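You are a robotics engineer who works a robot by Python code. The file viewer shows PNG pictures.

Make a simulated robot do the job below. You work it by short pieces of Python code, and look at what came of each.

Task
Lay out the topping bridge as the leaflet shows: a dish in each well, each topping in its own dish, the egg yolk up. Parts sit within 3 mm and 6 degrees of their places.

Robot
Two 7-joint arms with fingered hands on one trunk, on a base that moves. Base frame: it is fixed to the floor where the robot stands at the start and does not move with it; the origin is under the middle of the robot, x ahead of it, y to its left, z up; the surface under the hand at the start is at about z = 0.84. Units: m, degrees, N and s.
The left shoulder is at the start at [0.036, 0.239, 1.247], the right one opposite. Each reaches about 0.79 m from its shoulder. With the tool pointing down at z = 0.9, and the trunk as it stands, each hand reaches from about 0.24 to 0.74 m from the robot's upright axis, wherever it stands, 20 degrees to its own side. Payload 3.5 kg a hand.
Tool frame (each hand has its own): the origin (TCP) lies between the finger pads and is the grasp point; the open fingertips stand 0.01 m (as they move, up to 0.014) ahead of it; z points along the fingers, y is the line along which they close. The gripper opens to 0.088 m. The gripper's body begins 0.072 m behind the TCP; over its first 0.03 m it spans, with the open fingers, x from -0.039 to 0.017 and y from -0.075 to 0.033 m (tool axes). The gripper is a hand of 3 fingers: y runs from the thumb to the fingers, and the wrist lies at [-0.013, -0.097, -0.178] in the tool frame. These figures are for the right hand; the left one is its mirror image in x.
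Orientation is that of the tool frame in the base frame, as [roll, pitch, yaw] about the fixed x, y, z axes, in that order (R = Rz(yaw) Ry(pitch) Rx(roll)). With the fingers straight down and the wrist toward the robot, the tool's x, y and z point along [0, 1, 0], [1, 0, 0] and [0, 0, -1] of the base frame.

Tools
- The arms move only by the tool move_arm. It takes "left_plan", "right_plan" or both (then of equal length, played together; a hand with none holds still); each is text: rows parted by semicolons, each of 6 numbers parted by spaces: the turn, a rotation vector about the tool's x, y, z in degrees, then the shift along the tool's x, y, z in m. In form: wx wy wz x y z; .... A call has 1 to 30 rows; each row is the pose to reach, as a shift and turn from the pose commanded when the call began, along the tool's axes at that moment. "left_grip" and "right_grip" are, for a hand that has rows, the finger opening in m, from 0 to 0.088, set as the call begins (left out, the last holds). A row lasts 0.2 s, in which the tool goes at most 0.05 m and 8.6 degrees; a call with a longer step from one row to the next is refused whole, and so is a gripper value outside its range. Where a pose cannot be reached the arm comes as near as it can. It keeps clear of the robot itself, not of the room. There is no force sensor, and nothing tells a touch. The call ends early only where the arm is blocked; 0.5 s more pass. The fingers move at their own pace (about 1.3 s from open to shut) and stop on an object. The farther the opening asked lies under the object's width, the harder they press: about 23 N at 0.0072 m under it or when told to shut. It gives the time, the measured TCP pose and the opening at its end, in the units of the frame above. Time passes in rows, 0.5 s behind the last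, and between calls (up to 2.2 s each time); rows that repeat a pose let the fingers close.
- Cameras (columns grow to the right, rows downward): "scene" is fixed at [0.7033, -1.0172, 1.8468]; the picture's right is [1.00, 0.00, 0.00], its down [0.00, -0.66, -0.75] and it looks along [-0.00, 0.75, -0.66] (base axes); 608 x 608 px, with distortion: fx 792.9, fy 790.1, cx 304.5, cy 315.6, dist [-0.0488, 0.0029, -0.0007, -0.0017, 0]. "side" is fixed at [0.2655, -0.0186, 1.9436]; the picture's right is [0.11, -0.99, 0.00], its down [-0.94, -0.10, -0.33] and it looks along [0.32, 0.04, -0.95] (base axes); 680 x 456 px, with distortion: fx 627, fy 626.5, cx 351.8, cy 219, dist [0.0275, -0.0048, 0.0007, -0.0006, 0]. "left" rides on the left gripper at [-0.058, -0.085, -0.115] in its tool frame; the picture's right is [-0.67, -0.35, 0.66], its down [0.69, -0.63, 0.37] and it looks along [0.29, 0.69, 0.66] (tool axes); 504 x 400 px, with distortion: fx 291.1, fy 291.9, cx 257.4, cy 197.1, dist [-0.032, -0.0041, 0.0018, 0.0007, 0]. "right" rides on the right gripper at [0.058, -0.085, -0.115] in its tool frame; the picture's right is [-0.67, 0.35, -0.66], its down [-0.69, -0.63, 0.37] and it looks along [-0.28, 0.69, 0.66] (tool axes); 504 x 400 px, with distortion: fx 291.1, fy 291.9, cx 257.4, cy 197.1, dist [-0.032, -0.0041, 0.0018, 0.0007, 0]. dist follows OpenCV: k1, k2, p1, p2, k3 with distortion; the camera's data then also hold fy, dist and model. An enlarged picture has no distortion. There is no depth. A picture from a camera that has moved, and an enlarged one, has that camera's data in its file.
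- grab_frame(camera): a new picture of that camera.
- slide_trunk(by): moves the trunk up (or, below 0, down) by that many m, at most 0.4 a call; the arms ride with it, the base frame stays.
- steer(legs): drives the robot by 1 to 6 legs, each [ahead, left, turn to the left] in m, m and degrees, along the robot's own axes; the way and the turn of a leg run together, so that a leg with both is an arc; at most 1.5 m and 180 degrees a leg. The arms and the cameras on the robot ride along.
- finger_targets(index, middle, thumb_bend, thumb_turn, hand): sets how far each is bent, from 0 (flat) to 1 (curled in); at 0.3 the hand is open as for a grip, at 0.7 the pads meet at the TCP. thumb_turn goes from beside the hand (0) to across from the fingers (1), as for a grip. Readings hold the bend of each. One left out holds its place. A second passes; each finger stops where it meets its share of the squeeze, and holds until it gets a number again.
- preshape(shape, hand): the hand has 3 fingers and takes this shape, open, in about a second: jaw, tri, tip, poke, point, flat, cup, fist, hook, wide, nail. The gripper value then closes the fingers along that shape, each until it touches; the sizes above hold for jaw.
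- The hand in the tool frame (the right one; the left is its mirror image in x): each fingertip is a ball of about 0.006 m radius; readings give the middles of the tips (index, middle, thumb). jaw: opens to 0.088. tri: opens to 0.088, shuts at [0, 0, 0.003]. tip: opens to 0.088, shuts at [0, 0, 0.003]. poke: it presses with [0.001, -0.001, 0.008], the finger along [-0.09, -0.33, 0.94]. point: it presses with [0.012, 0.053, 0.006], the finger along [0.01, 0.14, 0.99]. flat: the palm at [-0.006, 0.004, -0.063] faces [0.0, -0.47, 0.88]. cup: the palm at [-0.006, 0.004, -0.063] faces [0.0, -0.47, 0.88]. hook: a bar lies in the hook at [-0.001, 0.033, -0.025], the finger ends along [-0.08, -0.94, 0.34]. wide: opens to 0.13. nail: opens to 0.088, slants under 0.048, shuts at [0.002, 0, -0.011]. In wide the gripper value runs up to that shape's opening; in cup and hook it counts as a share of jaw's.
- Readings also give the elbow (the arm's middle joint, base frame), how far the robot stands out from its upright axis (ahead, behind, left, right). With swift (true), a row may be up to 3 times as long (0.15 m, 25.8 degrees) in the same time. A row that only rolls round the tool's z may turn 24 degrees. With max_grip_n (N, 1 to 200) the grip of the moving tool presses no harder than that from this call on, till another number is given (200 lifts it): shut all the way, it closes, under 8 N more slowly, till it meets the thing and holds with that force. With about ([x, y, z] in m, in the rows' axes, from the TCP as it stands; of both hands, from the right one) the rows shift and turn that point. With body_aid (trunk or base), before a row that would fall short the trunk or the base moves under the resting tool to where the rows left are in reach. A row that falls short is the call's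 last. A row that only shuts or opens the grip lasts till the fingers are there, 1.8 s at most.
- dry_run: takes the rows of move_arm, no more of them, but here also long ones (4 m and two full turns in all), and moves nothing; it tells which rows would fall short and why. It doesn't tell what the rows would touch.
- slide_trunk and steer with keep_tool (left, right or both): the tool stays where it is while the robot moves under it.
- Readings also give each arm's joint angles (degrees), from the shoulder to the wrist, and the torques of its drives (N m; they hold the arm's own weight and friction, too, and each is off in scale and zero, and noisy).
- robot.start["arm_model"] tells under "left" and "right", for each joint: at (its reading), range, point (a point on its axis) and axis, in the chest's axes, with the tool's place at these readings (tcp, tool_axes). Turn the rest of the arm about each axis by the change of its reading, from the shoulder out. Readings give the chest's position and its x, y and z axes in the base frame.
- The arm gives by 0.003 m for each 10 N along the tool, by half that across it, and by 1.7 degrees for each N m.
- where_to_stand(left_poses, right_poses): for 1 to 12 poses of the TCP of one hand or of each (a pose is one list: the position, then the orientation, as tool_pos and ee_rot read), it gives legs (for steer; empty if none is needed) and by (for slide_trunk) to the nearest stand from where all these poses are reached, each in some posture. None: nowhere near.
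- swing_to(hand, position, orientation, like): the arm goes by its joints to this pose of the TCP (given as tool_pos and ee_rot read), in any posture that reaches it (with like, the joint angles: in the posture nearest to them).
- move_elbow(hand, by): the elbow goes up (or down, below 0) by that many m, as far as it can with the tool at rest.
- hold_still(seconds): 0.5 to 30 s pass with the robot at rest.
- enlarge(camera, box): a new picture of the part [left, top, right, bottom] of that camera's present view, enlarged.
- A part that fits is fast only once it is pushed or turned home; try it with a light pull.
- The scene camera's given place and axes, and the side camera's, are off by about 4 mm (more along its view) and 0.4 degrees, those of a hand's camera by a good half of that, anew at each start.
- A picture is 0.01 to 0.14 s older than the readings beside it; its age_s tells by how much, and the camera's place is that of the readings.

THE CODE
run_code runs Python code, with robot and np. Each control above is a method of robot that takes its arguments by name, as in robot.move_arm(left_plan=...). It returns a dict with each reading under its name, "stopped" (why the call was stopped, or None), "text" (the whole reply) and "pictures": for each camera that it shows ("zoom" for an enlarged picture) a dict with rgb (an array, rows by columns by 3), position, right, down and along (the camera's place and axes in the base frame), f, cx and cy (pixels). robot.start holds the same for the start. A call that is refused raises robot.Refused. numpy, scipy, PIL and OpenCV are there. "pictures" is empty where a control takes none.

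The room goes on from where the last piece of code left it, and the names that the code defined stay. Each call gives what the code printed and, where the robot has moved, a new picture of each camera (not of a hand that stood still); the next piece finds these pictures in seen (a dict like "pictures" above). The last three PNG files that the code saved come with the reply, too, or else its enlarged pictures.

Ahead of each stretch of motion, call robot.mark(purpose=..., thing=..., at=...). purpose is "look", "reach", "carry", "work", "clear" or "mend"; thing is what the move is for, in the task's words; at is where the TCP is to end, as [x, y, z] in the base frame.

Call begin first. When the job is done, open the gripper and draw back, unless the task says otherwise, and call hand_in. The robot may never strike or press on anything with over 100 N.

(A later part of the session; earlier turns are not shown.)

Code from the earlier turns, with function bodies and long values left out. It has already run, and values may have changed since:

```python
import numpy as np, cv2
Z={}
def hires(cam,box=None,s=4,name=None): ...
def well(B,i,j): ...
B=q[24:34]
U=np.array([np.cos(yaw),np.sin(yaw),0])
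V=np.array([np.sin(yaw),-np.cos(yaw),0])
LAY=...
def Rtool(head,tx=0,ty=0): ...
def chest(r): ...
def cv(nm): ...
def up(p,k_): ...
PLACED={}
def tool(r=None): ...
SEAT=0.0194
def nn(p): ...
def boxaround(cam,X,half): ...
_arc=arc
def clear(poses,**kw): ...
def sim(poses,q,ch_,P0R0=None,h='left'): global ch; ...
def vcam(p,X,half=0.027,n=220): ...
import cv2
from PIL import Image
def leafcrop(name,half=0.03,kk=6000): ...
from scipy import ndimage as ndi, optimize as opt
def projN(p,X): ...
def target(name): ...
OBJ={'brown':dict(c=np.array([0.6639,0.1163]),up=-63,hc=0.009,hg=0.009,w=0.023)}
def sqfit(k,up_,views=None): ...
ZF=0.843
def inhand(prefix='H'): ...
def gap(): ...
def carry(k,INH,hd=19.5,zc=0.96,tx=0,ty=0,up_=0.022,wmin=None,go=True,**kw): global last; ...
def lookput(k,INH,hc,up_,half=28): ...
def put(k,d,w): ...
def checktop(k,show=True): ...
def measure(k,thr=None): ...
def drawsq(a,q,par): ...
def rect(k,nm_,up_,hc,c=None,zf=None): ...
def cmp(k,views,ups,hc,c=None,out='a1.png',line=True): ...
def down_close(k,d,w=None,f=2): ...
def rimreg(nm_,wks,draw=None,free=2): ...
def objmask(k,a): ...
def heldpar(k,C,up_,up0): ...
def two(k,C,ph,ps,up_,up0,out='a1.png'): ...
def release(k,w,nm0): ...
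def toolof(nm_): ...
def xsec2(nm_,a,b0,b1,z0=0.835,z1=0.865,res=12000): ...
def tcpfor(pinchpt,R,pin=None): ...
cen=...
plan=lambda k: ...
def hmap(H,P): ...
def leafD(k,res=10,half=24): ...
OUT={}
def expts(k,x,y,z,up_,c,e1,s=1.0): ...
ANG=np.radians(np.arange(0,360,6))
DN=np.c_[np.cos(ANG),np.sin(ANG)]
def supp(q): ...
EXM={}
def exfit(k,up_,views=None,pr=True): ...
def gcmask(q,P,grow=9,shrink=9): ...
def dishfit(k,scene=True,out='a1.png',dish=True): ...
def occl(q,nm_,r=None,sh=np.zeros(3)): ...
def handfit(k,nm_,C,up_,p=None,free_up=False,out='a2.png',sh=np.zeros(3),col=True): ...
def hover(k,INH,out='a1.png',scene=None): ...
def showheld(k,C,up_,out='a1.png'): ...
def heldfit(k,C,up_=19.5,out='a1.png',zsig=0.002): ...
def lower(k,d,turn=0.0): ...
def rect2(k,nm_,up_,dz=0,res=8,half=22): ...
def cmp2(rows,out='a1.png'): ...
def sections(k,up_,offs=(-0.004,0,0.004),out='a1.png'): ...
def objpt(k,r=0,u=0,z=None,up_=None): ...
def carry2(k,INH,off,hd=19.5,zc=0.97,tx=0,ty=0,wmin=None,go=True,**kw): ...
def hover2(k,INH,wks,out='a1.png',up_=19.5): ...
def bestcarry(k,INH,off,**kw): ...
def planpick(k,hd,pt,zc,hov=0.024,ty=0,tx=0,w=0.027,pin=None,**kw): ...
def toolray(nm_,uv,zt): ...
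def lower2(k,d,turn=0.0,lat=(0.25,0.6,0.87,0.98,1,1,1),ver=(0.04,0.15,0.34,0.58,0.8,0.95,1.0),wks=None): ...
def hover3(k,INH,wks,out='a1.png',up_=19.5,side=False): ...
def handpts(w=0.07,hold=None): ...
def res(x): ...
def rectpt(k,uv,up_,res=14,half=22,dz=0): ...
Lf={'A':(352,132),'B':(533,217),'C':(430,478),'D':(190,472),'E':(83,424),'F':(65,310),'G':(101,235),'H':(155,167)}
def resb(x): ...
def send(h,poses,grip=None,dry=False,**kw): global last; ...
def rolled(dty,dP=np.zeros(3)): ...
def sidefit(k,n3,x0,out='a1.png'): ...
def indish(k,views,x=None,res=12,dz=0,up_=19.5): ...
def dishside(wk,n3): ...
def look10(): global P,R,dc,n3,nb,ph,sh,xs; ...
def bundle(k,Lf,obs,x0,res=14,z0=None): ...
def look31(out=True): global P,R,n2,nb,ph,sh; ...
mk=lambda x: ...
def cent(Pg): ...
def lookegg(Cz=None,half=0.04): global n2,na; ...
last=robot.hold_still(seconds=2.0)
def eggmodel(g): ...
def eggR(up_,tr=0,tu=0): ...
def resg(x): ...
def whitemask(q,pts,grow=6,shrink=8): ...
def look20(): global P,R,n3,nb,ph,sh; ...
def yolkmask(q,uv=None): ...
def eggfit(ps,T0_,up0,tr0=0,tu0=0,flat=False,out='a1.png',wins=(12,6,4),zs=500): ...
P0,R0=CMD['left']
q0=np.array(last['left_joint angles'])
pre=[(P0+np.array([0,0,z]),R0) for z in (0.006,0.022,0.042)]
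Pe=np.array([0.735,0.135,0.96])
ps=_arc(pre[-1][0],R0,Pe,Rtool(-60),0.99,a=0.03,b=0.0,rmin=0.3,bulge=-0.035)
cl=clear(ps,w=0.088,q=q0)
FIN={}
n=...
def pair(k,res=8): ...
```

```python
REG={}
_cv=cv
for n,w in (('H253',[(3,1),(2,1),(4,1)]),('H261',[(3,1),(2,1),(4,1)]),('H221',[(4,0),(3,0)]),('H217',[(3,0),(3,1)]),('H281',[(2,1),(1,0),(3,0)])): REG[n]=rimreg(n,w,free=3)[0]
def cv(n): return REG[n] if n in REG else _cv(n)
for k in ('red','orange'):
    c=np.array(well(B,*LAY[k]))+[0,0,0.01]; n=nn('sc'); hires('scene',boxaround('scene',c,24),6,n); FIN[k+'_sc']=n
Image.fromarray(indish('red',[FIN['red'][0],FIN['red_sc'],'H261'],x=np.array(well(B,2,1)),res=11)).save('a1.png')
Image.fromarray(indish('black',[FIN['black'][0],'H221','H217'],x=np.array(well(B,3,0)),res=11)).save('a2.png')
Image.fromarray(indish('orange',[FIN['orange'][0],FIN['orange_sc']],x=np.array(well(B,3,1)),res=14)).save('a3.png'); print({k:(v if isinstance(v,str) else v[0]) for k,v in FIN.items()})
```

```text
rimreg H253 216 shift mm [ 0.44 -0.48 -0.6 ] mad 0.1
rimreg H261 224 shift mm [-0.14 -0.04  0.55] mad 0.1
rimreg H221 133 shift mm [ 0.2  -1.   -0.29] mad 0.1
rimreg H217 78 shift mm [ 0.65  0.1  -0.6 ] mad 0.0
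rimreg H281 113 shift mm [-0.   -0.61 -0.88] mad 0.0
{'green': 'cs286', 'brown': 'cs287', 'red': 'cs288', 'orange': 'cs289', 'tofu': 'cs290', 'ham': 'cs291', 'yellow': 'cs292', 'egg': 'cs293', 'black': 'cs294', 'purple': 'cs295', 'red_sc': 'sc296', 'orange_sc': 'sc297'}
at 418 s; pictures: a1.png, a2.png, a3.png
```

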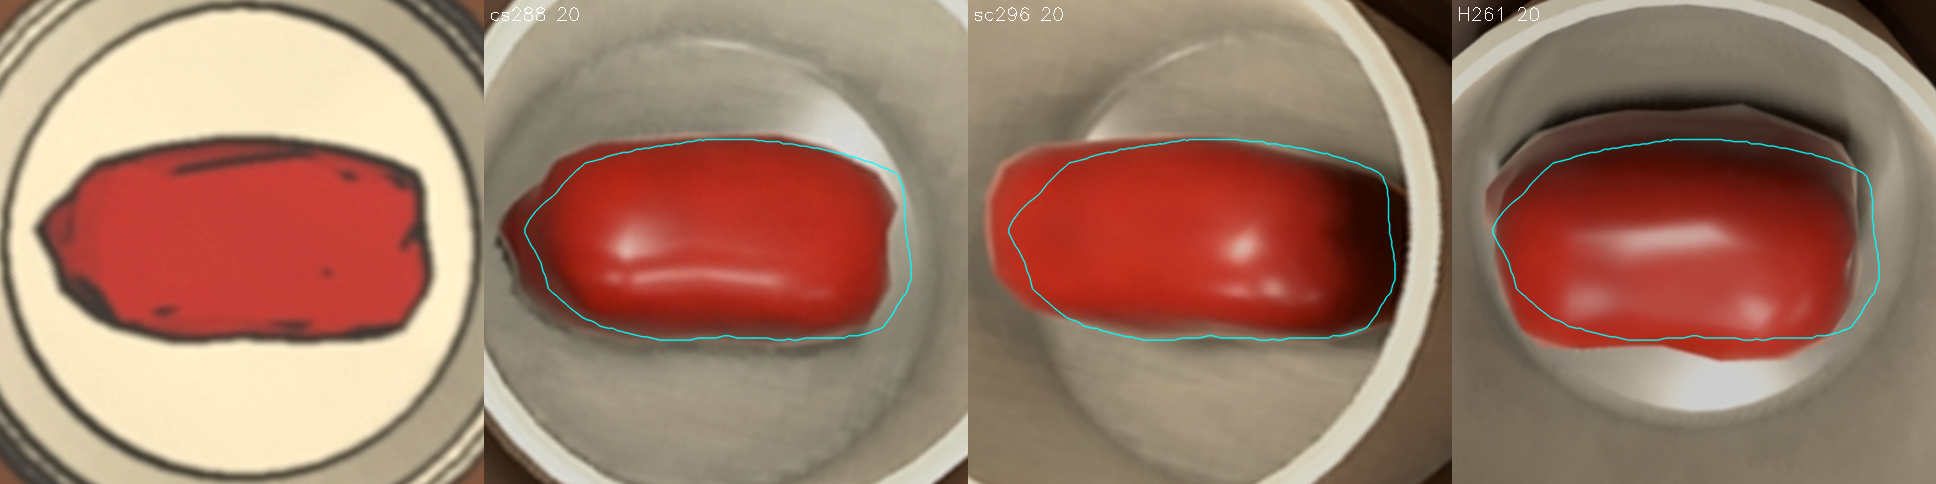

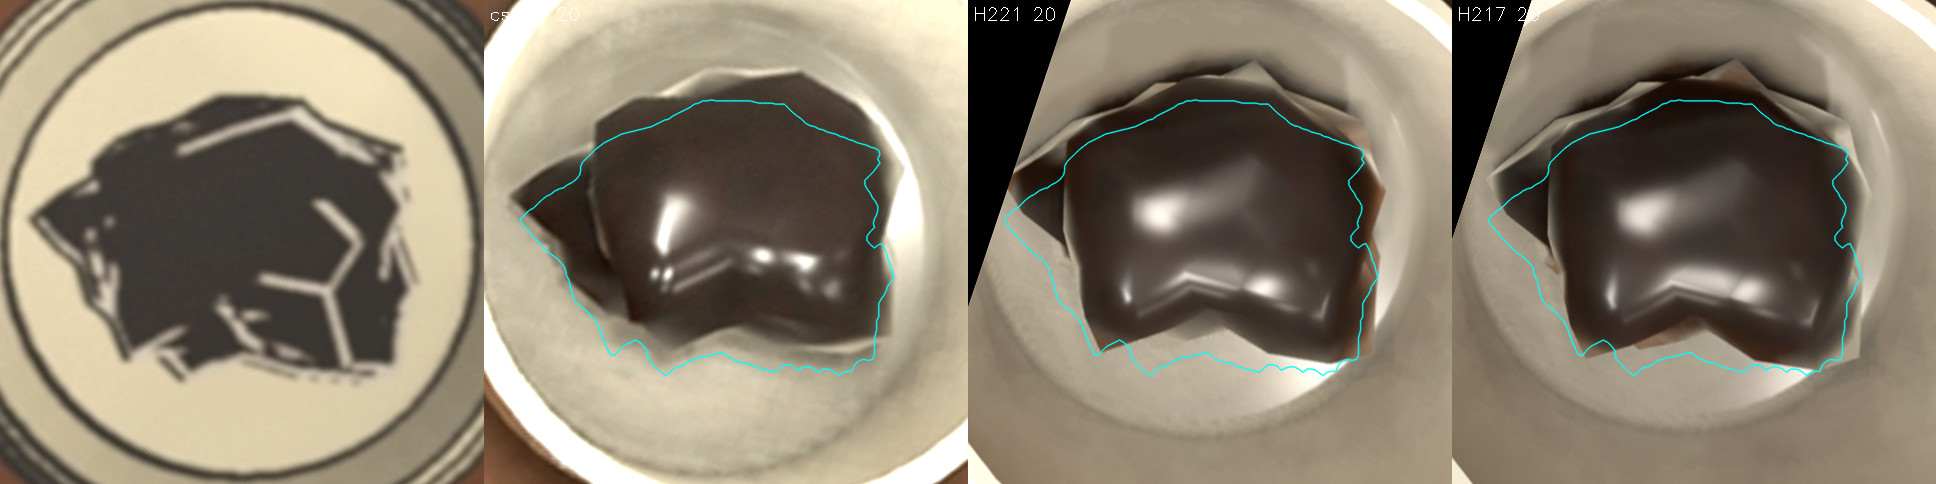

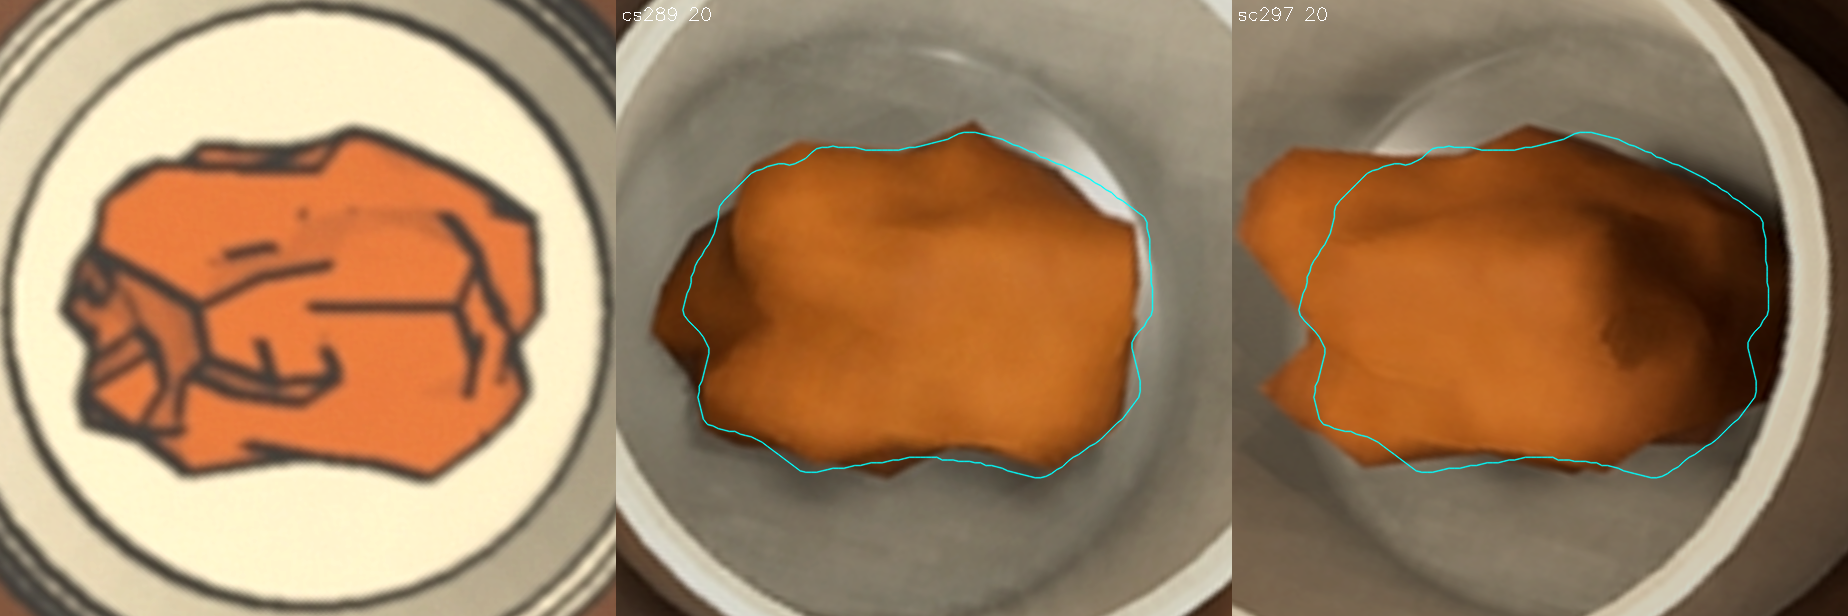

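```python
Lb={'T':(32,217),'BL':(128,359),'BR':(394,366),'TP':(300,102),'TL':(94,163)}
ob={'cs294':{'T':(27,195),'BL':(148,322),'BR':(406,336),'TP':(316,71),'TL':(112,124)},
    'H221':{'T':(42,173),'BL':(132,352),'BR':(407,352),'TL':(100,148)},
    'H217':{'T':(36,175),'BL':(135,358),'BR':(408,356),'TL':(98,152)}}
bundle('black',Lb,ob,np.array(well(B,3,0)),res=11)
oo={'cs289':{'A':(358,122),'B':(518,227),'C':(433,469),'D':(199,462),'E':(86,428),'F':(36,328),'H':(182,142)},
    'sc297':{'A':(296,125),'C':(376,470),'D':(134,466),'E':(29,389),'H':(64,148)}}
bundle('orange',Lf,oo,np.array(well(B,3,1)))
for k,vs in (('black',['cs294','H221','H217']),('red',['cs288','sc296','H261'])):
    m=EXM[k]; c=np.array(well(B,*LAY[k])); C=np.r_[c[:2],target(k)[2]+m[2]-ZF]; qs=[vcam(cv(n),C) for n in vs]; x=np.r_[FIN[k][1][:2],C[2],19.5]; mk=lambda x:expts(k,x[0],x[1],x[2],x[3],*m[4:7])
    for q in qs: q['mask']=gcmask(q,mk(x))
    S=[supp(q) for q in qs]; W=[np.ones(len(ANG)) if not n.startswith('sc') else 1.0*(DN[:,1]<0.2) for n in vs]
    r=opt.least_squares(lambda x:np.concatenate([((projN(q,mk(x))@DN.T).max(0)-s)*w for q,s,w in zip(qs,S,W)]),x,loss='soft_l1',f_scale=1.5,x_scale=[1e-3,1e-3,1e-3,3]); e=r.x[:3]-C
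    print(k,'silhouettes U,V,z',np.round([e@U*1000,e@V*1000,e[2]*1000],1),'turn',round(r.x[3]-19.5,1),'rms',round(float(np.std(r.fun)),1))
```

```text
black from well U,V 2.5 0.2 turn -0.5 scale 0.982 {'T': np.float64(3.0), 'BL': np.float64(11.5), 'BR': np.float64(10.1), 'TP': np.float64(10.1), 'TL': np.float64(10.6)} rms 0.23
orange from well U,V -0.3 -0.9 turn -0.7 scale 0.98 {'A': np.float64(11.0), 'B': np.float64(6.8), 'C': np.float64(10.4), 'D': np.float64(10.7), 'E': np.float64(10.7), 'F': np.float64(2.1), 'G': np.float64(6.8), 'H': np.float64(14.5)} rms 0.41
black silhouettes U,V,z [2.2 0.1 0.5] turn -1.8 rms 2.2
red silhouettes U,V,z [ 0.5 -1.8 -1.1] turn -1.7 rms 1.8
at 418 s; pictures: none, as the robot has not moved
```

```python
o=[]
for cam in ('side','scene'):
    a=robot.start['pictures'][cam]['rgb']; b=robot.grab_frame(camera=cam)['pictures'][cam]['rgb']
    ga,gb=[cv2.cvtColor(x,cv2.COLOR_RGB2GRAY).astype(np.float32) for x in (a,b)]; gb*=np.median(ga)/np.median(gb)
    Image.fromarray(np.hstack([a,b,np.clip(np.dstack([ga,gb,gb]),0,255).astype(np.uint8)]) if cam=='scene' else np.vstack([np.hstack([a,b]),np.hstack([np.clip(np.dstack([ga,gb,gb]),0,255).astype(np.uint8),np.zeros_like(a)])])).save('a1.png' if cam=='side' else 'a2.png')
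print(tool()[0],gap(),last.get('right_tool_pos'),last.get('right_width'))
```

```text
[0.7339 0.1352 0.9606] 0.0841 [0.0676, -0.4251, 1.1204] 0.0875
at 421 s; pictures: a1.png, a2.png
```

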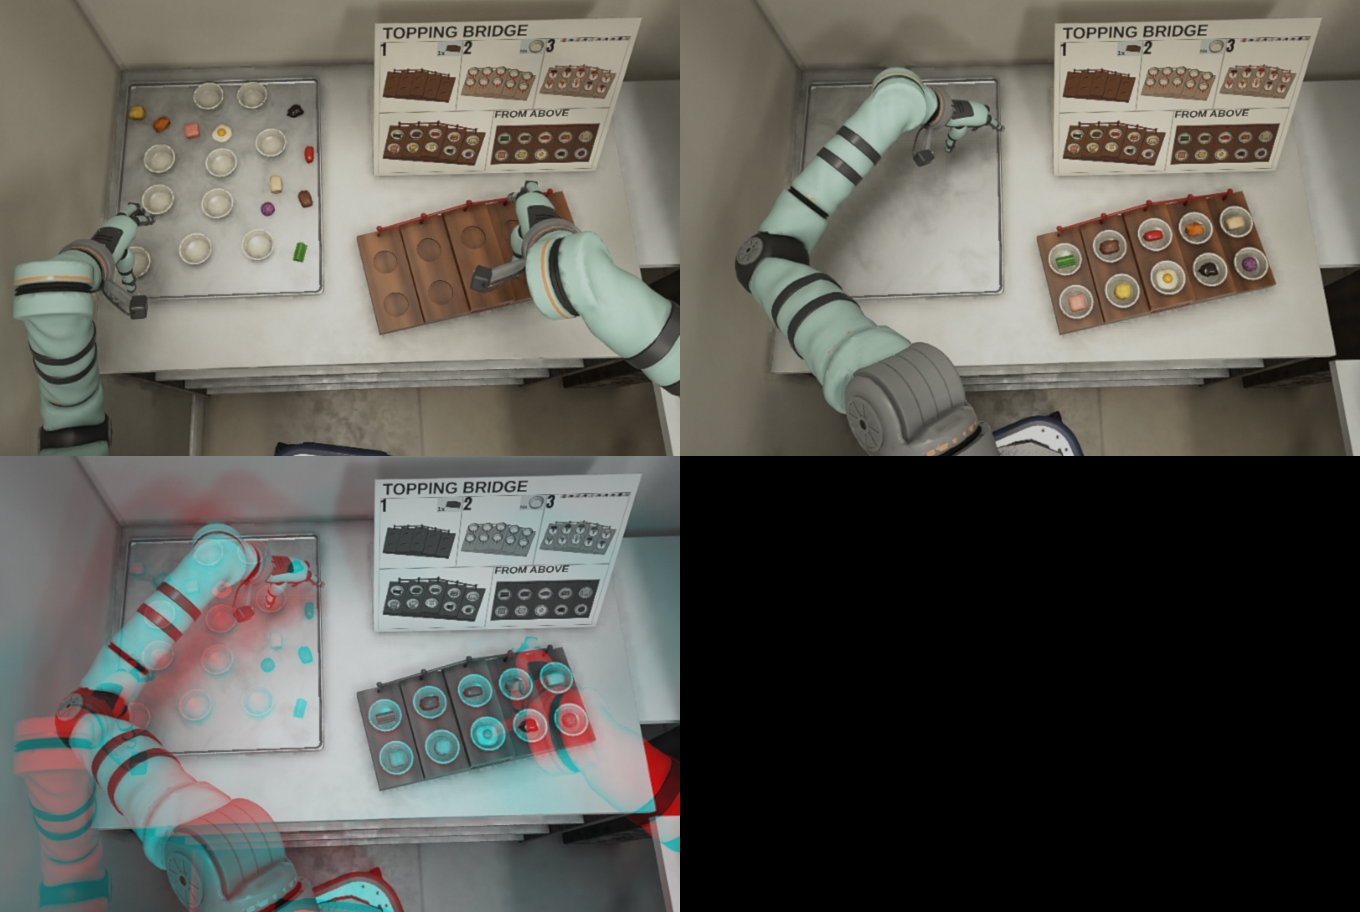

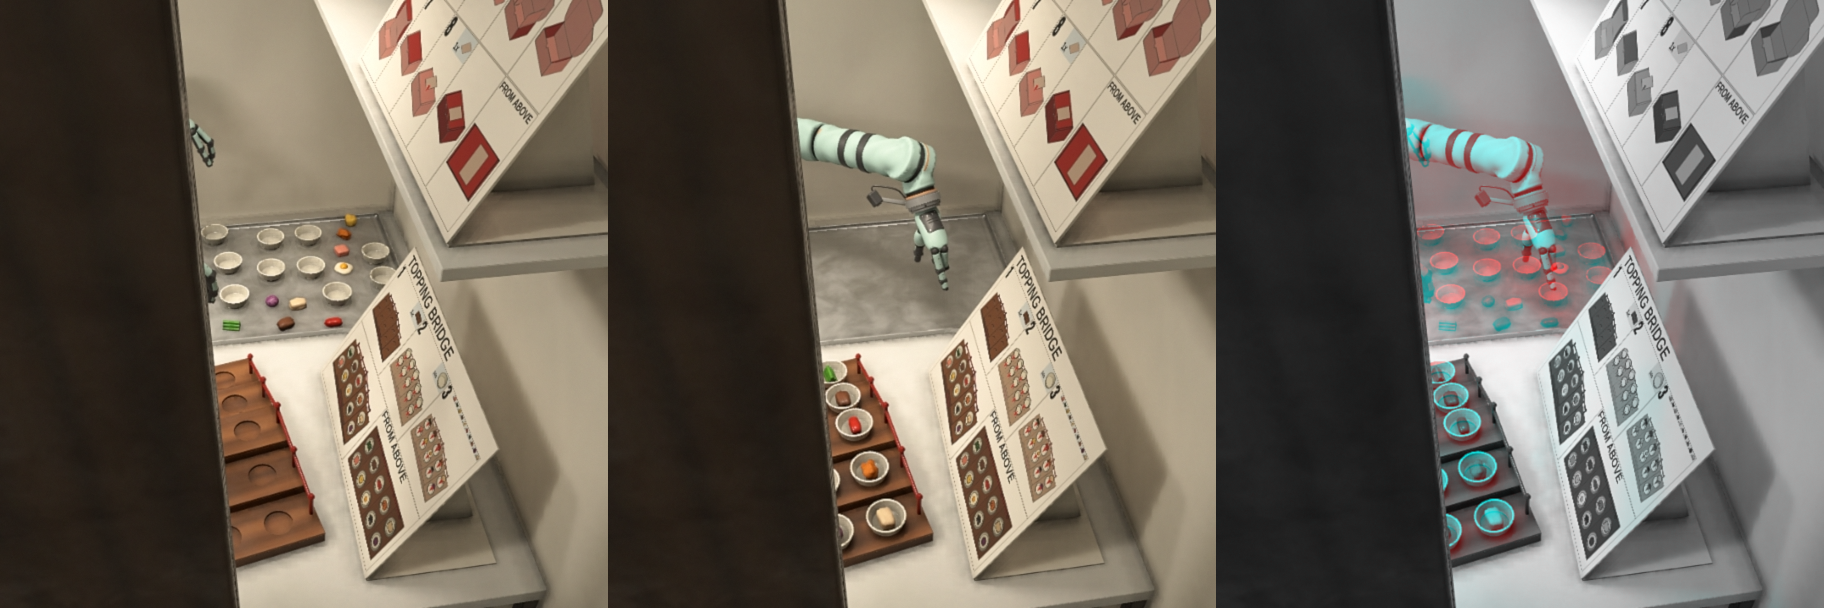

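Request:
hand_in()

```text
Handed in.
```

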